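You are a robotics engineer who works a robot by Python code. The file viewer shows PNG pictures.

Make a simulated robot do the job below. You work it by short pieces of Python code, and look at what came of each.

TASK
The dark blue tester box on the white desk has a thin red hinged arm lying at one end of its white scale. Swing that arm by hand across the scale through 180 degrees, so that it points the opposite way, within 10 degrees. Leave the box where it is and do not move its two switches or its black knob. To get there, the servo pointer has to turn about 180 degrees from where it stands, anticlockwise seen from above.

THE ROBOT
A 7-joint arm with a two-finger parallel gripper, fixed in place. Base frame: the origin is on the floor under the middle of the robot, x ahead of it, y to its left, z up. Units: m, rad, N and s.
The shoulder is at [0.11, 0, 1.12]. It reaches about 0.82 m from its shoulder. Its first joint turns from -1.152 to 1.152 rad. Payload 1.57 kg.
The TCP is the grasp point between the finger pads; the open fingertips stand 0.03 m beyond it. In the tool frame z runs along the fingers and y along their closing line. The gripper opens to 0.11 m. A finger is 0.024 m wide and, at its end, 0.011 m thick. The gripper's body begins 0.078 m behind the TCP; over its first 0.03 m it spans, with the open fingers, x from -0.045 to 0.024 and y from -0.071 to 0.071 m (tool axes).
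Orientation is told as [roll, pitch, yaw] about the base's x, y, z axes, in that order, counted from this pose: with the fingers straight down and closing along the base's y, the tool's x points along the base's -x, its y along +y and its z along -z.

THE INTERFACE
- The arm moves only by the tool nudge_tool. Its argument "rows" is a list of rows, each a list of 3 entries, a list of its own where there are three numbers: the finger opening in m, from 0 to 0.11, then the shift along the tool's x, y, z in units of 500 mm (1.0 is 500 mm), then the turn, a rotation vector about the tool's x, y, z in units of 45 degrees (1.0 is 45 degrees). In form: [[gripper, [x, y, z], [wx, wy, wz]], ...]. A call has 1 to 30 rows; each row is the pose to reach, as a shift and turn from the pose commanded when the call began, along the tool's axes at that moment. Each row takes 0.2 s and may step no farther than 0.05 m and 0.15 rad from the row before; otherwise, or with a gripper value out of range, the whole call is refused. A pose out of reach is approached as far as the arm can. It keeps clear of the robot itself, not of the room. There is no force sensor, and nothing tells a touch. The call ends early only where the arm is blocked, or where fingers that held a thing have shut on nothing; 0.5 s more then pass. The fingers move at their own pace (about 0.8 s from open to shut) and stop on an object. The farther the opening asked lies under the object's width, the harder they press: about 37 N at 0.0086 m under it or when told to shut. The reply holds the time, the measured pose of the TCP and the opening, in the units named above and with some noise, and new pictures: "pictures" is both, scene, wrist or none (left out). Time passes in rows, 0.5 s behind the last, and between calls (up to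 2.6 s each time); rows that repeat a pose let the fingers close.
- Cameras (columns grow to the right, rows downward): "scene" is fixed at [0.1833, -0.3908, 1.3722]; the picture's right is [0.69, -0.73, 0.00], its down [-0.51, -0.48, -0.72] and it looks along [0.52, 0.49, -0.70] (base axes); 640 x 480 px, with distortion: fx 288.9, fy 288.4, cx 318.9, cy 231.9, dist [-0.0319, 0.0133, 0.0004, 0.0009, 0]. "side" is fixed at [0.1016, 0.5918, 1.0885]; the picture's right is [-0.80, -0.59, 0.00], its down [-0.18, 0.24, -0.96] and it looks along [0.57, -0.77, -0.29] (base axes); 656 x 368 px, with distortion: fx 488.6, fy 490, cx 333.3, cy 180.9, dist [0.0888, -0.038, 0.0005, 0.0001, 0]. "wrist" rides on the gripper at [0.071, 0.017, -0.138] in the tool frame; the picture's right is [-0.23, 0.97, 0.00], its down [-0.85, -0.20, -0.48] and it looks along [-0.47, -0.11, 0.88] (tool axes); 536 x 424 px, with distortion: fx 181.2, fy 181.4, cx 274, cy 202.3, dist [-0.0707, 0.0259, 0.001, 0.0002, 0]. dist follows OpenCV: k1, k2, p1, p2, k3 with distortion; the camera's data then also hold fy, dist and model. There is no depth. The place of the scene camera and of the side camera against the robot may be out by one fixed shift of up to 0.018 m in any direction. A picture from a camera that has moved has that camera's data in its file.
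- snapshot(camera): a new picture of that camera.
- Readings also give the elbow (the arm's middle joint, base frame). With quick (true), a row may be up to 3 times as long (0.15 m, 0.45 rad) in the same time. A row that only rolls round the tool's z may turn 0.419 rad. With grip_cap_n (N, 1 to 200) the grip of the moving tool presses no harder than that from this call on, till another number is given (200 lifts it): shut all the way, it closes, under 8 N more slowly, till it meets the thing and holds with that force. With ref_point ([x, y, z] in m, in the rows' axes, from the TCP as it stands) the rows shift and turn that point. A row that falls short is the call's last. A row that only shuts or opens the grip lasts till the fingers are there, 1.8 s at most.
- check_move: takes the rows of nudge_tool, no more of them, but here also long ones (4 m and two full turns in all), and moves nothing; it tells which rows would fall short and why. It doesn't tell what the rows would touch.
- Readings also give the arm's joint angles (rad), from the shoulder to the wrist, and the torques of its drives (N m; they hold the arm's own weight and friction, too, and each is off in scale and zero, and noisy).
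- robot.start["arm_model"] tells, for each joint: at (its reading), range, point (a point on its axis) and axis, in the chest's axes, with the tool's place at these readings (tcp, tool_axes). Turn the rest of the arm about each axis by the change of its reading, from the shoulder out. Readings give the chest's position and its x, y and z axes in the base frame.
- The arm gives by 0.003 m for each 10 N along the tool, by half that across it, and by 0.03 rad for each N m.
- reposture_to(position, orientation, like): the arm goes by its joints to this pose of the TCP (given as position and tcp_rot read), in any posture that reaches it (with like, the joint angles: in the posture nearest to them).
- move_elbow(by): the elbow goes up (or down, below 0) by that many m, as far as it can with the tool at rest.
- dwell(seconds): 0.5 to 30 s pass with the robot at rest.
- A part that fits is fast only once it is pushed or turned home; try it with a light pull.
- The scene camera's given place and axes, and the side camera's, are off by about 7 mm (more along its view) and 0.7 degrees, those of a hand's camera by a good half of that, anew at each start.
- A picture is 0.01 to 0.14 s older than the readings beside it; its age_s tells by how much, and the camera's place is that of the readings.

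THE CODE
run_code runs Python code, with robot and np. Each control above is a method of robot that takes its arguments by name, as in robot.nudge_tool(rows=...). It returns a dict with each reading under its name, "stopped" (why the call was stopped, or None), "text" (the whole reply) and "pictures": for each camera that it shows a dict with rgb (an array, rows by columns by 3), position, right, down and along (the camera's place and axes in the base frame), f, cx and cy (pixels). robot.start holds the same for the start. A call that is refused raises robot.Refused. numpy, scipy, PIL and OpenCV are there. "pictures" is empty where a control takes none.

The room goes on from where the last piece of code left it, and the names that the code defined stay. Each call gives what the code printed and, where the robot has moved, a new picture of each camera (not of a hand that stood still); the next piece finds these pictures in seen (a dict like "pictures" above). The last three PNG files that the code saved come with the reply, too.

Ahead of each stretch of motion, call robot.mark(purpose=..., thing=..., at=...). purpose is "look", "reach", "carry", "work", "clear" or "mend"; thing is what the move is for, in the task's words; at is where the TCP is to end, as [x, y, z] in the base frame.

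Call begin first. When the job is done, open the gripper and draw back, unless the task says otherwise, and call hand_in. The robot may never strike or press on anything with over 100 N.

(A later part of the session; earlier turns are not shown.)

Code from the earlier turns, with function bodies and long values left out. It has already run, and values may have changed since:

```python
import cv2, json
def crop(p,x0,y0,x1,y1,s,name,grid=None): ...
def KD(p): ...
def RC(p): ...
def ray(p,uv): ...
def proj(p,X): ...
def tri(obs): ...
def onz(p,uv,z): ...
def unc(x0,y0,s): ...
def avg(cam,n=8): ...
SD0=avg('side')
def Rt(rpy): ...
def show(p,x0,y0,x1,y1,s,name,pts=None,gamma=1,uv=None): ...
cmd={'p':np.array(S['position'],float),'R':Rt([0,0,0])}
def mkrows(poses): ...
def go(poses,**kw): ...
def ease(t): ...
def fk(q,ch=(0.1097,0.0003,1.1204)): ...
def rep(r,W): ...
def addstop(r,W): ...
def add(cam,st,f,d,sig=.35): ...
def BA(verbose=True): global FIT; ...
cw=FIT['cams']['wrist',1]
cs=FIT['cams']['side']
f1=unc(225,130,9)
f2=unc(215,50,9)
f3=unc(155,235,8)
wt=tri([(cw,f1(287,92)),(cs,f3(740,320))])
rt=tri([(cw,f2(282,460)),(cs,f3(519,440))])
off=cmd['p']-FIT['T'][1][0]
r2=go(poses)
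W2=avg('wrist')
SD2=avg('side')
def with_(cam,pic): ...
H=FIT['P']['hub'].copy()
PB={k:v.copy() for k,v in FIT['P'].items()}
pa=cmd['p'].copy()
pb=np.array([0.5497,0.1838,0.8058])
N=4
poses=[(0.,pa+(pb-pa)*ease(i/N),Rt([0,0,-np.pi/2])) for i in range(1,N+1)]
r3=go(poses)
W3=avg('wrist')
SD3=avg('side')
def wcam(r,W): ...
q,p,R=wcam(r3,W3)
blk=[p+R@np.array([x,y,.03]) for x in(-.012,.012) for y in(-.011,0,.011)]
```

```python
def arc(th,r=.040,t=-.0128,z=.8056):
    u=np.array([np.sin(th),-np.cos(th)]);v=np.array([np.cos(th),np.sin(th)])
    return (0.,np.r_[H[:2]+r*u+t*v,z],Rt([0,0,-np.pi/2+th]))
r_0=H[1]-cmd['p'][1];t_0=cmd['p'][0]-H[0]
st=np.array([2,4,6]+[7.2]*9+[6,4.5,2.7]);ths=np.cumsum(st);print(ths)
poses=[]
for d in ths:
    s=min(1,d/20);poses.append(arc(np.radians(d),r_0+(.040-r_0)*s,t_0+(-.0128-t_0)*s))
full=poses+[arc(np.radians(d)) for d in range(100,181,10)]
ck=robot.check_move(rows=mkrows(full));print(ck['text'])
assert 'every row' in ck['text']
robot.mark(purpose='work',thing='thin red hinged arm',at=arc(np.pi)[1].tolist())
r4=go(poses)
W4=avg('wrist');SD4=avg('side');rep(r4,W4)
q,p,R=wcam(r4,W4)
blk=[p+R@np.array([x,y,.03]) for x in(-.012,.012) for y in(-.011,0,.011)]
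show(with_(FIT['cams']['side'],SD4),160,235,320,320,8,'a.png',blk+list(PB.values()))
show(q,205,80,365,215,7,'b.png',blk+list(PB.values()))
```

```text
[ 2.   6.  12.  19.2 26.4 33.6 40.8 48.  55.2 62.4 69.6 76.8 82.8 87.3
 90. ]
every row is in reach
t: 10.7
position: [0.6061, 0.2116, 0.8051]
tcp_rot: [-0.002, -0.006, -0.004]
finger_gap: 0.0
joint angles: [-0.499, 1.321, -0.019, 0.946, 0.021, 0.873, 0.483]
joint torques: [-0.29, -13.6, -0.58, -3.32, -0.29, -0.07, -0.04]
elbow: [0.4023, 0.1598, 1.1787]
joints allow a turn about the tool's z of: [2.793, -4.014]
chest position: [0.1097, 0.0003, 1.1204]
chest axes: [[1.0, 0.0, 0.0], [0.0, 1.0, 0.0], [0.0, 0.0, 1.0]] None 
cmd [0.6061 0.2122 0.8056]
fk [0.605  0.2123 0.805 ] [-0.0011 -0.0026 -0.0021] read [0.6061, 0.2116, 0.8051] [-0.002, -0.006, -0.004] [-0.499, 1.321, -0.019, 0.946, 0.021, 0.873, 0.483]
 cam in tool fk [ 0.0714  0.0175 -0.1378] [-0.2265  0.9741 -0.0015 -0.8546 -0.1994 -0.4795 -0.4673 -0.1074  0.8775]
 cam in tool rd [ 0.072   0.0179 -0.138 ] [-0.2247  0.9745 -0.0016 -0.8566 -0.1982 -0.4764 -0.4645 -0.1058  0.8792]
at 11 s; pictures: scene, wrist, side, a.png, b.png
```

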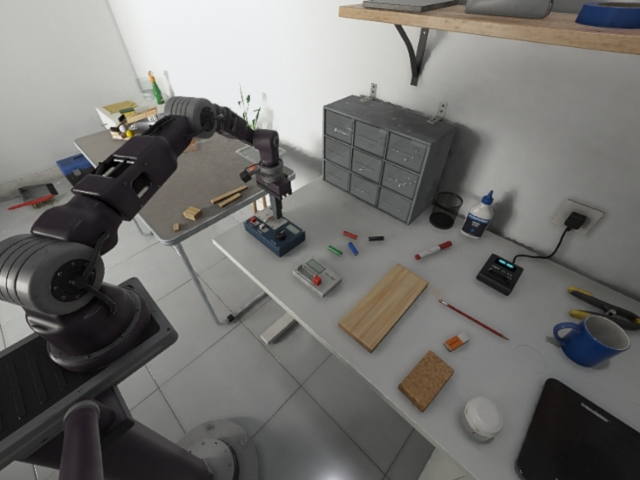

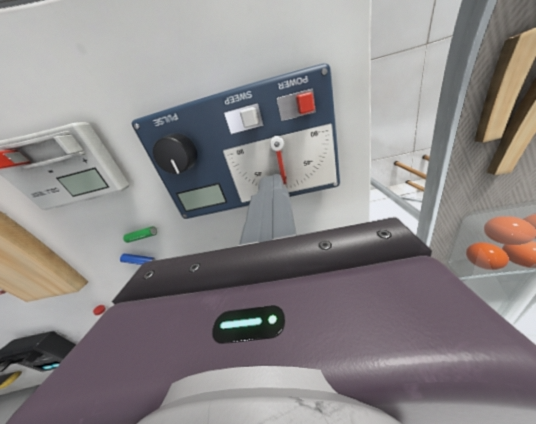

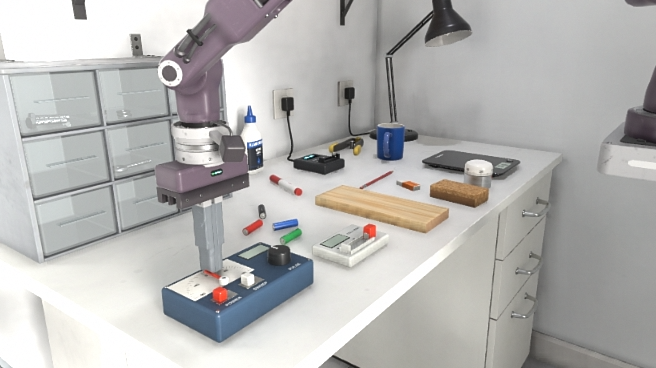

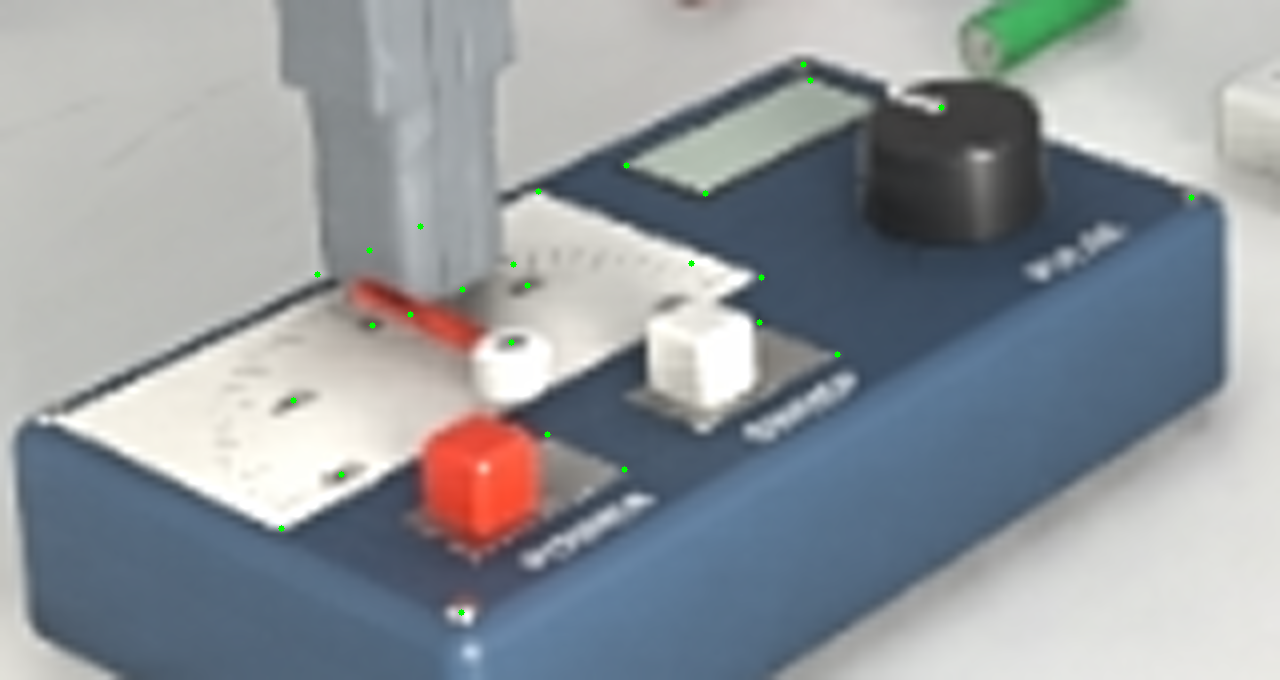

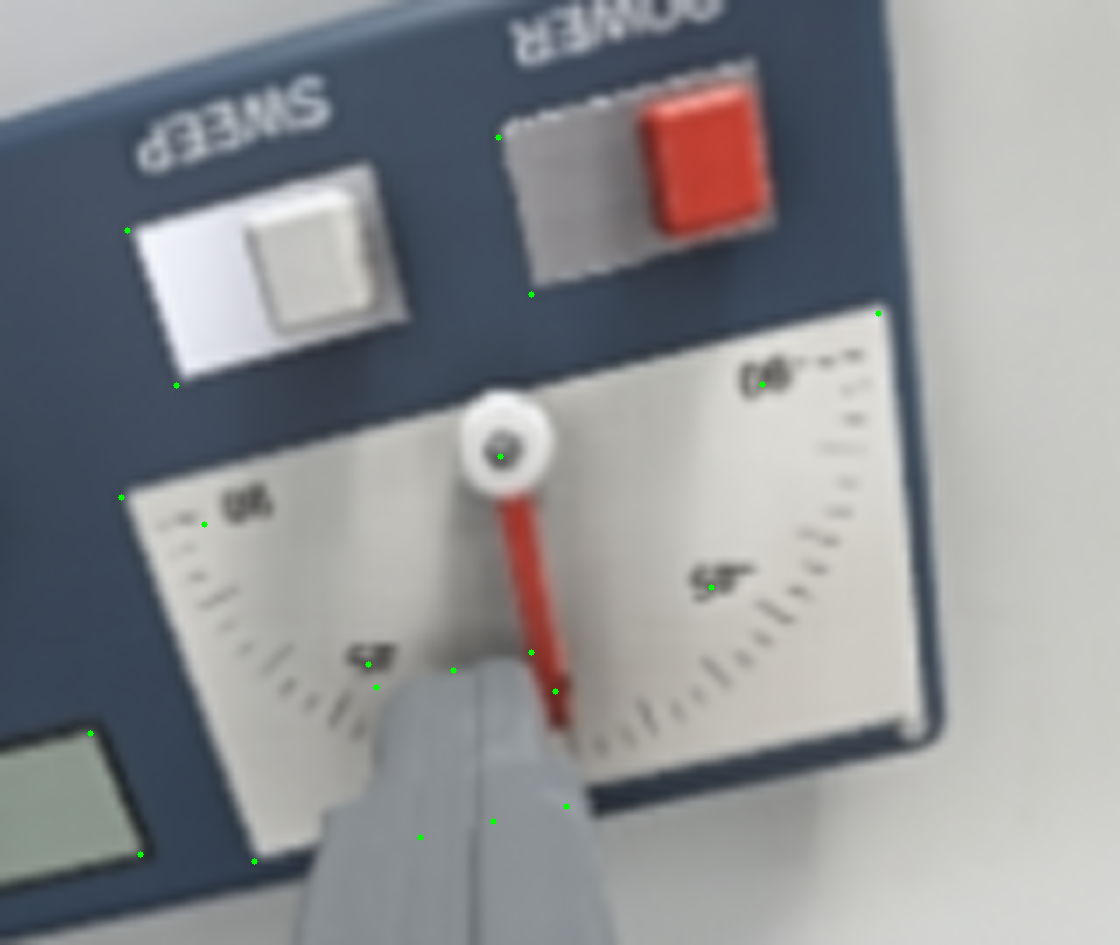

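```python
addstop(r4,W4)
f4=unc(205,80,7)
add('wrist',3,f4,dict(hub=(503,451),s_nl=(886,303),s_nr=(124,494),s_fr=(256,858),m45=(719,579),m90=(768,377),r_nr=(501,127),r_fr=(535,288),w_nr=(131,227),w_fr=(181,381),l_nl=(93,728),l_fl=(142,851)),.35)
BA()
cs=FIT['cams']['side'];Hh=FIT['P']['hub']
X=onz(cs,unc(160,235,8)(365,291),.7762);print(X,np.degrees(np.arctan2(*(X-Hh)[[1,0]])))
X=onz(FIT['cams']['wrist',3],f4(542,640),.7772);print(X,np.degrees(np.arctan2(*(X-Hh)[[1,0]])))
```

```text
cost 28.764266027521966 150 
side [ 0.0041  0.0086 -0.0021 -0.002   0.0057  0.0002] 
scene [-0.0013  0.0071  0.0186 -0.0055  0.0066 -0.0003] 
wrist [-0.0023  0.0014  0.0025 -0.001   0.0001 -0.0011] [0.0007 0.0005 0.0008 0.0031 0.0019 0.0021] 
finger [0.0004 0.0007] z 0.7714925076855288 0.0007897939760564244
stop 0 [ 0.3839 -0.1559  0.9681] [ 0.0001  0.0002 -0.0002  0.0001 -0.      0.0002]
stop 1 [0.5521 0.1716 0.8829] [-0.0001 -0.0001  0.0006 -0.      0.     -0.0001]
stop 2 [0.5506 0.1833 0.8175] [-0.0003  0.0003 -0.0002  0.0001  0.0001  0.0001]
stop 3 [0.6058 0.2118 0.8048] [ 0.0002 -0.0005 -0.0002 -0.0001 -0.     -0.0002]
hub [0.5658 0.2253 0.7794] [0.0005 0.0005 0.0008]
k_fr [0.6179 0.1076 0.7716] [0.0007 0.0008 0.0011]
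k_nl [0.521  0.2739 0.7708] [0.0005 0.0006 0.0009]
k_nr [0.5207 0.1067 0.7711] [0.0005 0.0006 0.0008]
l_fl [0.6121 0.1583 0.7714] [0.0005 0.0006 0.001 ]
l_fr [0.6122 0.1113 0.7712] [0.0005 0.0008 0.0011]
l_nl [0.5914 0.1585 0.7719] [0.0005 0.0005 0.0009]
m45 [0.5908 0.2493 0.7715] [0.0005 0.0005 0.0008]
m90 [0.5659 0.2597 0.7715] [0.0005 0.0005 0.0008]
mark [0.5544 0.1354 0.7903] [0.0005 0.0005 0.0008]
p45 [0.5909 0.2005 0.7715] [0.0005 0.0005 0.0008]
r_fr [0.5489 0.2332 0.7719] [0.0005 0.0005 0.001 ]
r_nr [0.5308 0.2332 0.7717] [0.0005 0.0005 0.0008]
s_fr [0.6172 0.1749 0.7715] [0.0005 0.0005 0.0008]
s_nl [0.5605 0.2752 0.7715] [0.0005 0.0006 0.0008]
s_nr [0.5607 0.1749 0.7715] [0.0005 0.0005 0.0008]
tip [0.5656 0.1861 0.7772] [0.0005 0.0005 0.0008]
w_fr [0.549  0.187  0.7717] [0.0005 0.0005 0.001 ]
w_nr [0.5304 0.1871 0.7717] [0.0005 0.0005 0.0008]
zero [0.6009 0.2253 0.7715] [0.0005 0.0005 0.0008]
('side', 0, 'F--', array([ 0.3219, -0.242 ]))
('side', 0, 'F+-', array([-0.247 , -0.1939]))
('side', 1, 'F++', array([ 0.0963, -0.1224]))
('side', 1, 'F-+', array([-0.1027, -0.066 ]))
('wrist', 0, 'F+-', array([ 0.5097, -0.1013]))
('wrist', 0, 'F--', array([ 0.2611, -0.2273]))
('wrist', 0, 'F++', array([-0.3754, -0.1068]))
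('wrist', 0, 'F-+', array([0.103, 0.224]))
('wrist', 1, 'F++', array([0.4362, 0.551 ]))
('wrist', 1, 'F+-', array([-0.3442, -0.7432]))
[0.6041 0.2238 0.7762] -2.2378497537949977
[0.5916 0.2245 0.7772] -1.5936613298128177
at 11 s; pictures: none, as the robot has not moved
```

```python
H=FIT['P']['hub'].copy();PB={k:v.copy() for k,v in FIT['P'].items()}
st=np.array([2.5,5,7]+[8]*7+[7,6,4.5,2.5]);ths=90+np.cumsum(st);print(ths)
poses=[arc(np.radians(d),z=.8056-.0007*min(1,(d-90)/15)) for d in ths]
robot.mark(purpose='work',thing='thin red hinged arm',at=poses[-1][1].tolist())
r5=go(poses)
W5=avg('wrist');SD5=avg('side');rep(r5,W5)
q,p,R=wcam(r5,W5)
blk=[p+R@np.array([x,y,.03]) for x in(-.012,.012) for y in(-.011,0,.011)]
show(with_(FIT['cams']['side'],SD5),160,235,320,320,8,'a.png',blk+list(PB.values()))
show(q,205,80,365,215,7,'b.png',blk+list(PB.values()))
```

```text
[ 92.5  97.5 104.5 112.5 120.5 128.5 136.5 144.5 152.5 160.5 167.5 173.5
 178.  180.5]
t: 13.7
position: [0.5791, 0.2653, 0.8049]
tcp_rot: [-0.006, 0.002, 1.576]
finger_gap: 0.0
joint angles: [-0.482, 1.3, 0.283, 1.042, -0.375, 0.841, -0.764]
joint torques: [0.53, -13.42, 0.68, -3.27, -0.37, 0.09, -0.03]
elbow: [0.3981, 0.1573, 1.1831]
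joints allow a turn about the tool's z of: [4.363, -2.618]
chest position: [0.1097, 0.0003, 1.1204]
chest axes: [[1.0, 0.0, 0.0], [0.0, 1.0, 0.0], [0.0, 0.0, 1.0]] None 
cmd [0.5782 0.2654 0.8049]
fk [0.579  0.2659 0.8057] [-0.0063  0.0008  1.579 ] read [0.5791, 0.2653, 0.8049] [-0.006, 0.002, 1.576] [-0.482, 1.3, 0.283, 1.042, -0.375, 0.841, -0.764]
 cam in tool fk [ 0.0714  0.0165 -0.1367] [-0.2281  0.9737 -0.0012 -0.8552 -0.2009 -0.4778 -0.4655 -0.108   0.8784]
 cam in tool rd [ 0.071   0.0164 -0.1375] [-0.2252  0.9744 -0.0012 -0.8552 -0.1982 -0.4789 -0.4669 -0.1069  0.8778]
at 14 s; pictures: scene, wrist, side, a.png, b.png
```

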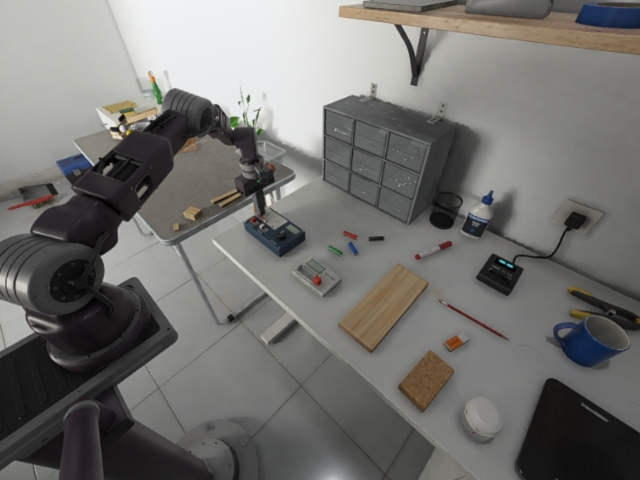

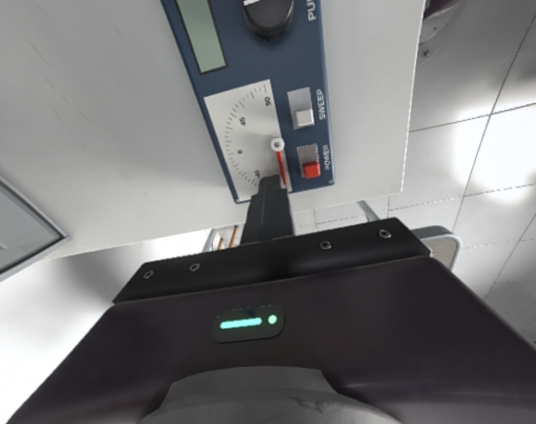

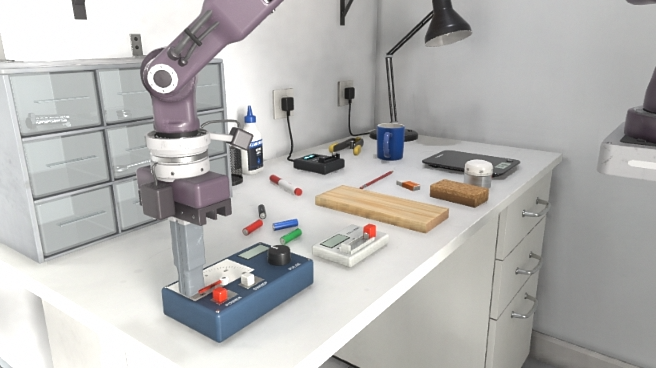

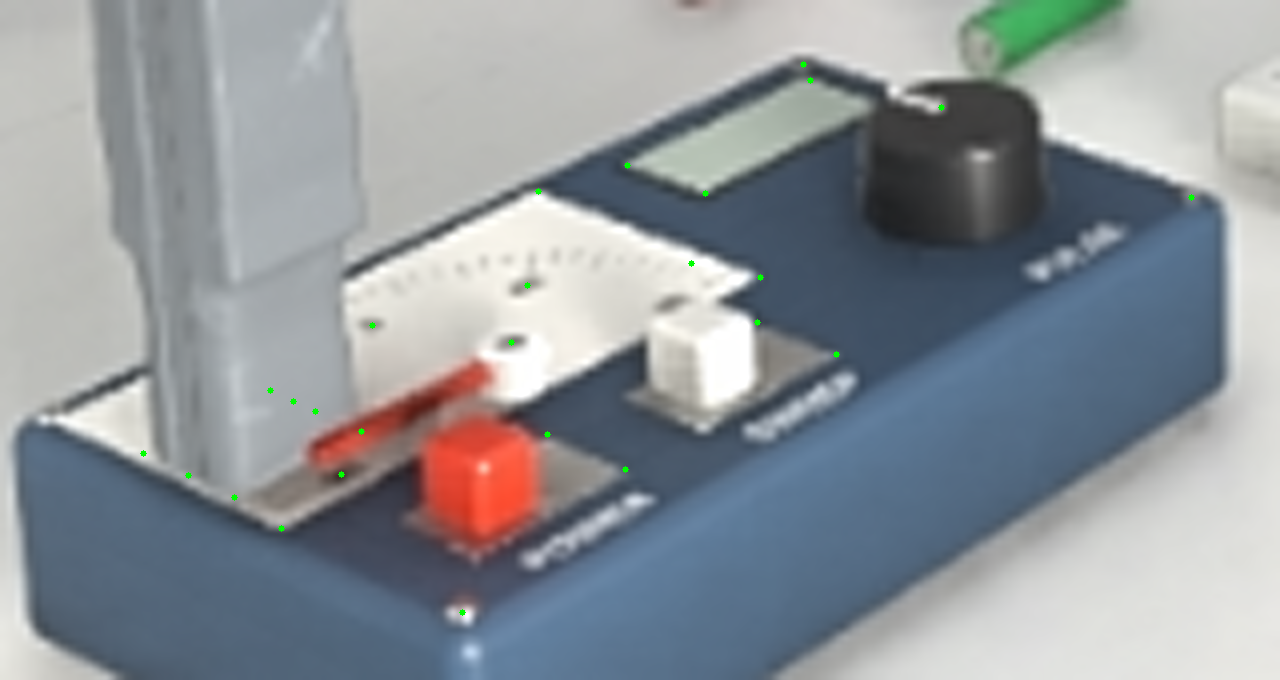

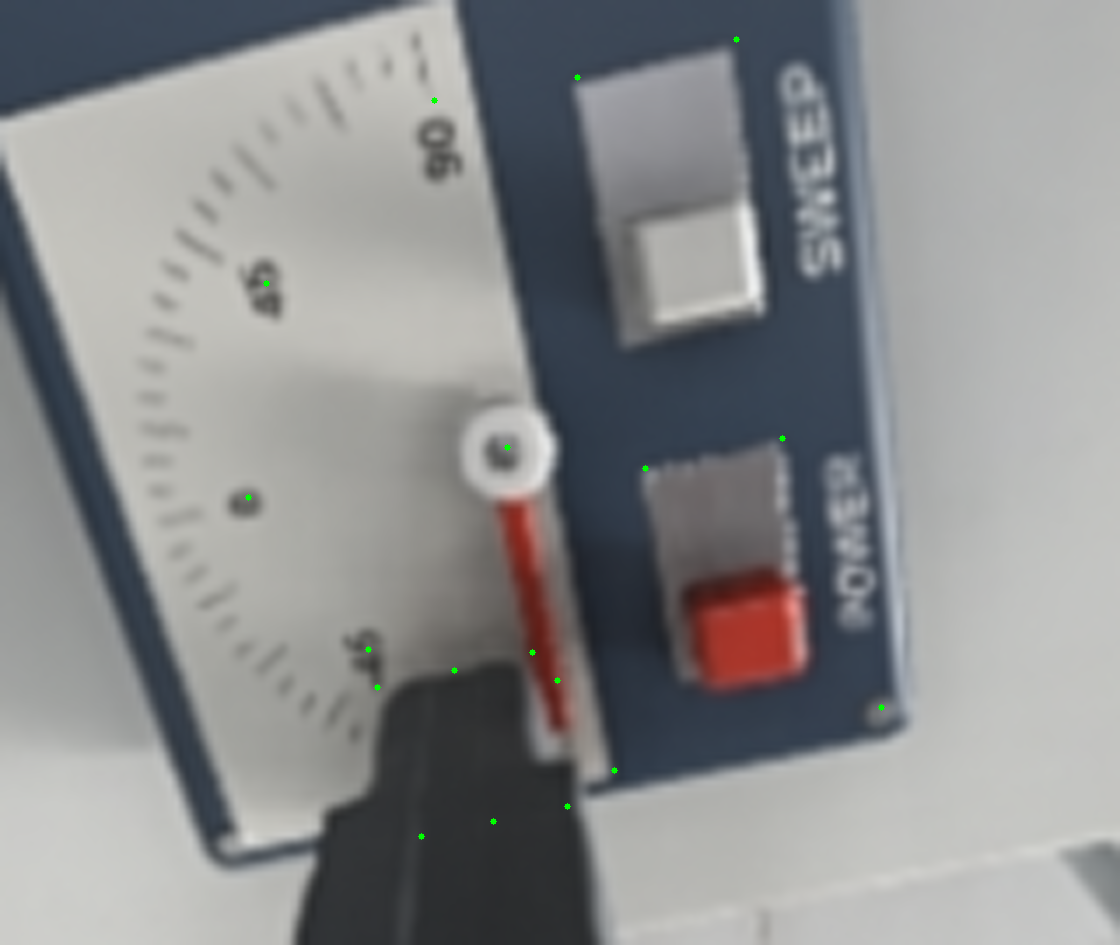

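```python
A=onz(q,f4(503,452),.7794);B=onz(q,f4(541,630),.7772)
a0=np.degrees(np.arctan2(*(PB['tip']-PB['hub'])[[1,0]]));a1=np.degrees(np.arctan2(*(B-A)[[1,0]]));print(a0,a1,a1-a0)
assert abs(a1-a0-180)<5
pa=cmd['p'].copy();N=9;poses=[]
for i in range(1,N+1):
    s=ease(i/N);dz=.125*s
    poses.append((0.11*max(0,(i-4)/5),pa+np.array([.006*min(1,i/3),0,dz]),cmd['R']))
robot.mark(purpose='clear',thing='thin red hinged arm',at=poses[-1][1].tolist())
r6=go(poses)
W6=avg('wrist');SD6=avg('side')
q6,p,R=wcam(r6,W6)
def armang(cam,z):
    im=cam['rgbf'];ang=np.radians(np.arange(-110,110,.25));rr=np.linspace(.012,.036,25)
    red=(im[...,0]-.5*(im[...,1]+im[...,2]))/(im.sum(2)+30)
    sc_=[]
    for a_ in ang:
        uv=proj(cam,np.c_[H[0]+rr*np.cos(a_),H[1]+rr*np.sin(a_),rr*0+z]).astype(np.float32)
        sc_.append(cv2.remap(red.astype(np.float32),uv[None,:,0],uv[None,:,1],cv2.INTER_LINEAR).mean())
    sc_=np.array(sc_);w=np.clip(sc_-.7*sc_.max(),0,None);return np.degrees((w*ang).sum()/w.sum())
s0=armang(with_(cs,SD0),.776);s1=armang(with_(cs,SD6),.776);print('side',s0,s1,s1-s0)
print('wrist',armang(FIT['cams']['wrist',2],.7768),armang(q6,.7768))
show(with_(cs,SD6),160,235,320,345,7,'a.png',list(PB.values()))
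show(with_(cs,SD0),160,235,320,345,7,'b.png',list(PB.values()))
show(q6,210,20,330,150,7,'c.png')
```

```text
-90.24607400889262 89.75487364483867 180.0009476537313
t: 16.0
position: [0.5843, 0.2656, 0.9297]
tcp_rot: [0.003, 0.003, 1.583]
finger_gap: 0.1101
joint angles: [-0.457, 1.087, 0.342, 1.007, -0.342, 1.101, -0.799]
joint torques: [0.16, -12.52, 0.79, -4.15, -0.49, 0.04, 0.0]
elbow: [0.3841, 0.1462, 1.2543]
joints allow a turn about the tool's z of: [4.189, -2.618]
chest position: [0.1097, 0.0003, 1.1204]
chest axes: [[1.0, 0.0, 0.0], [0.0, 1.0, 0.0], [0.0, 0.0, 1.0]] None 
cmd [0.5842 0.2654 0.9299]
side -88.61964817308409 88.69816779277397 177.31781596585807
wrist -90.2700221450114 87.22477630995488
at 16 s; pictures: scene, wrist, side, a.png, b.png, c.png
```

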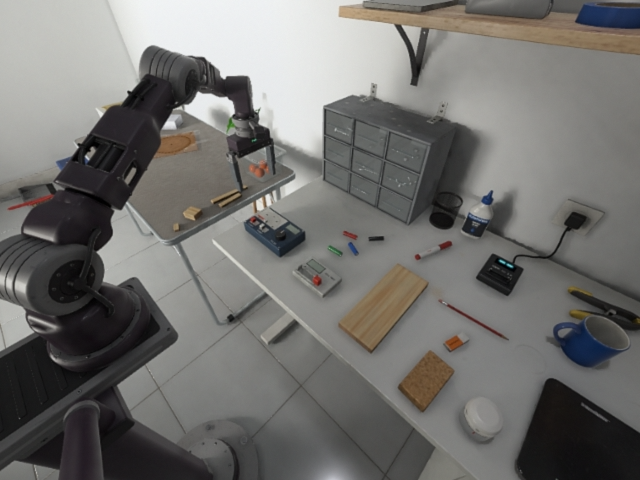

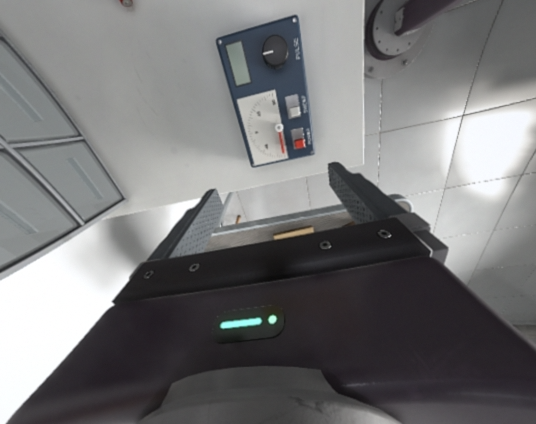

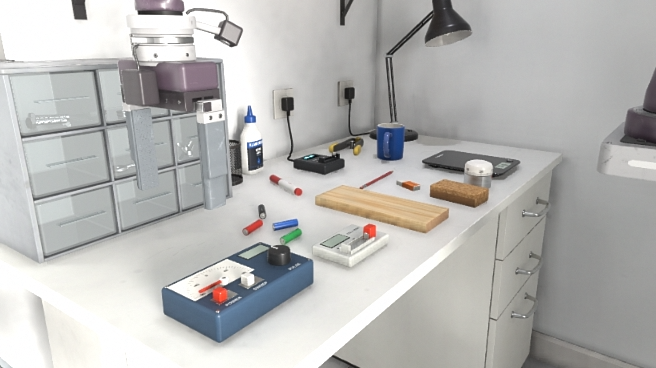

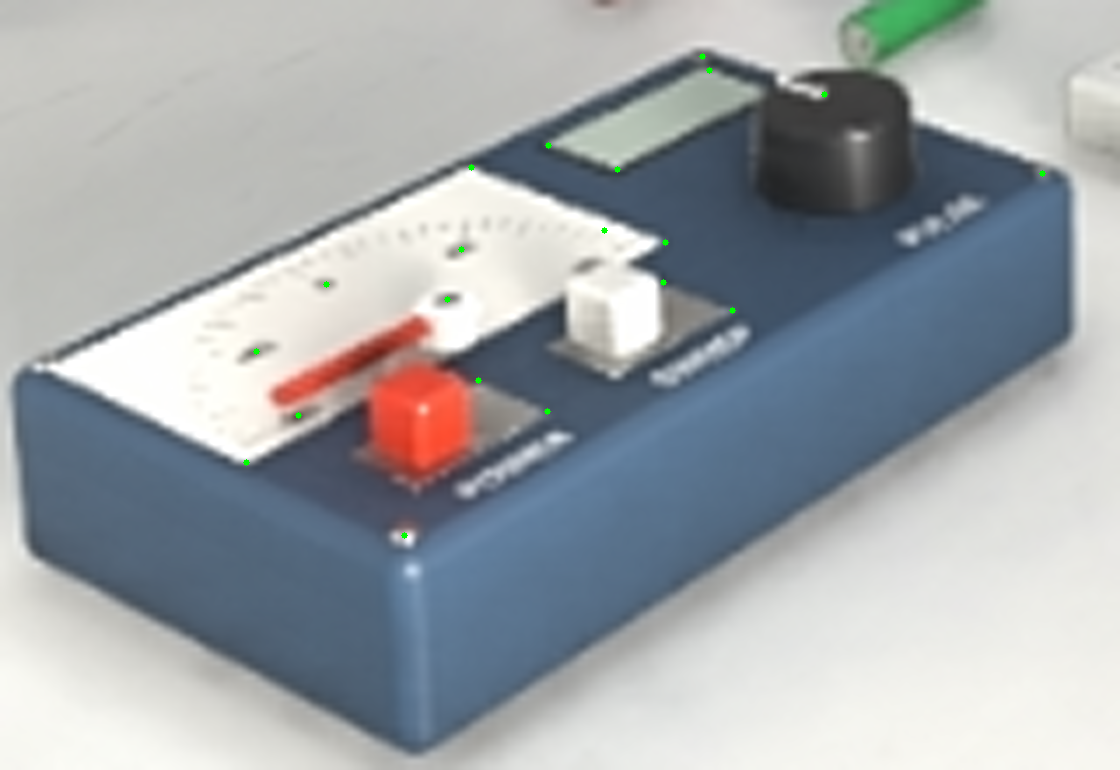

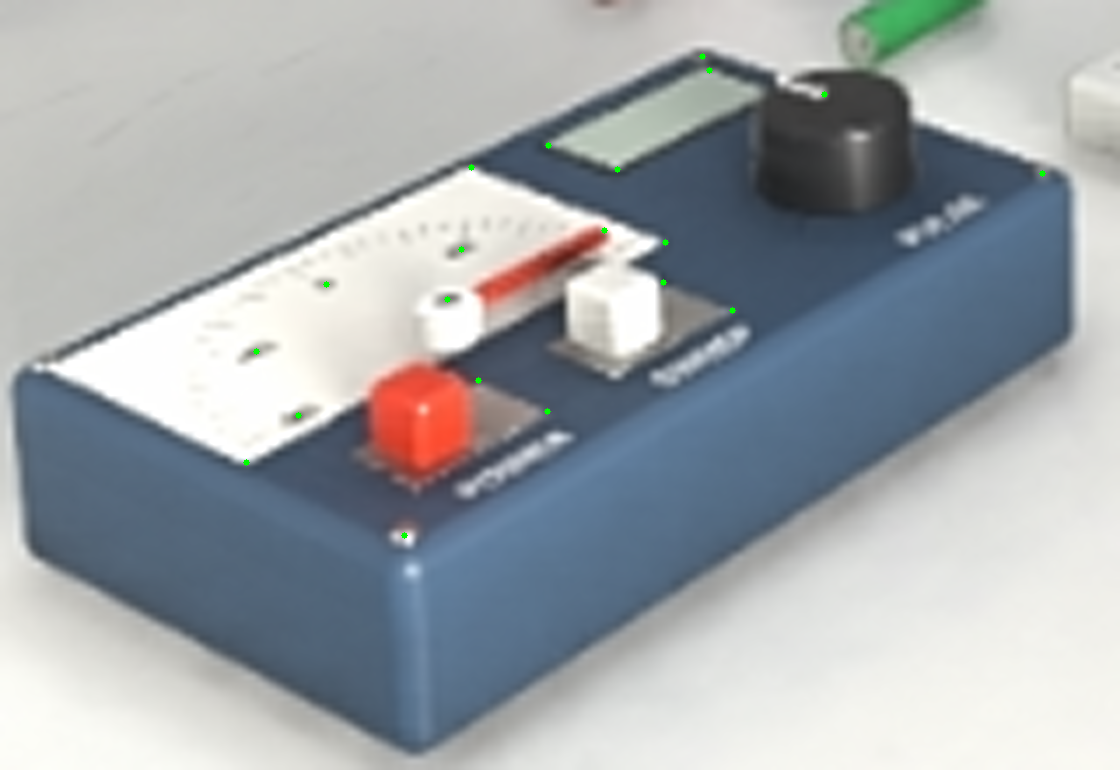

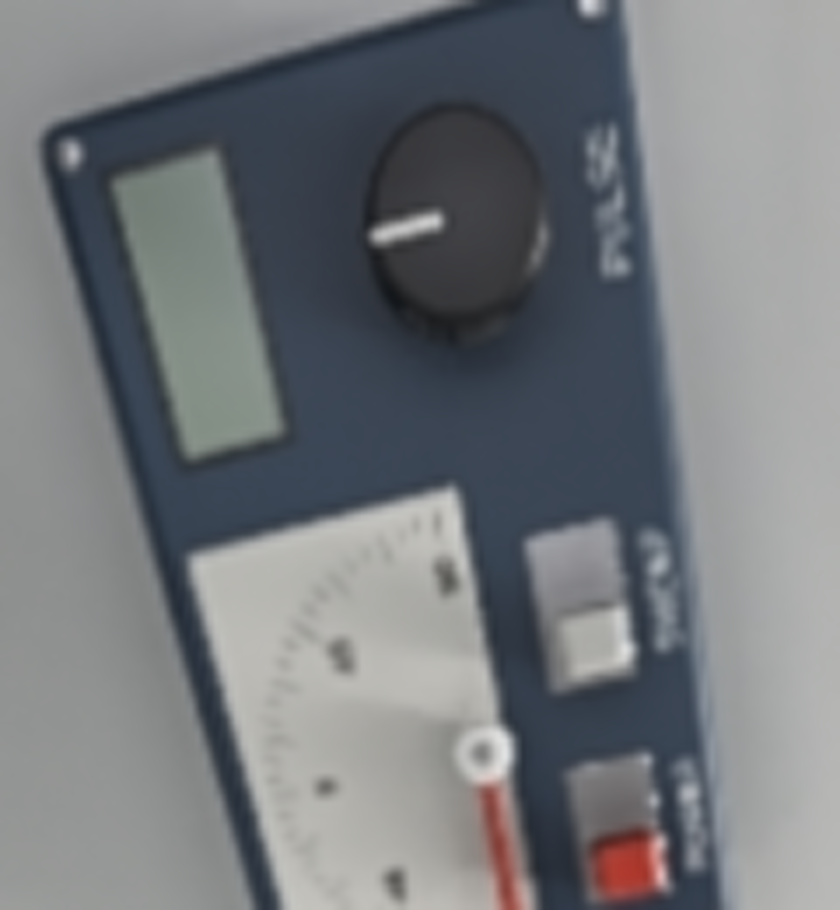

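Request:
hand_in()

```text
Handed in.
```

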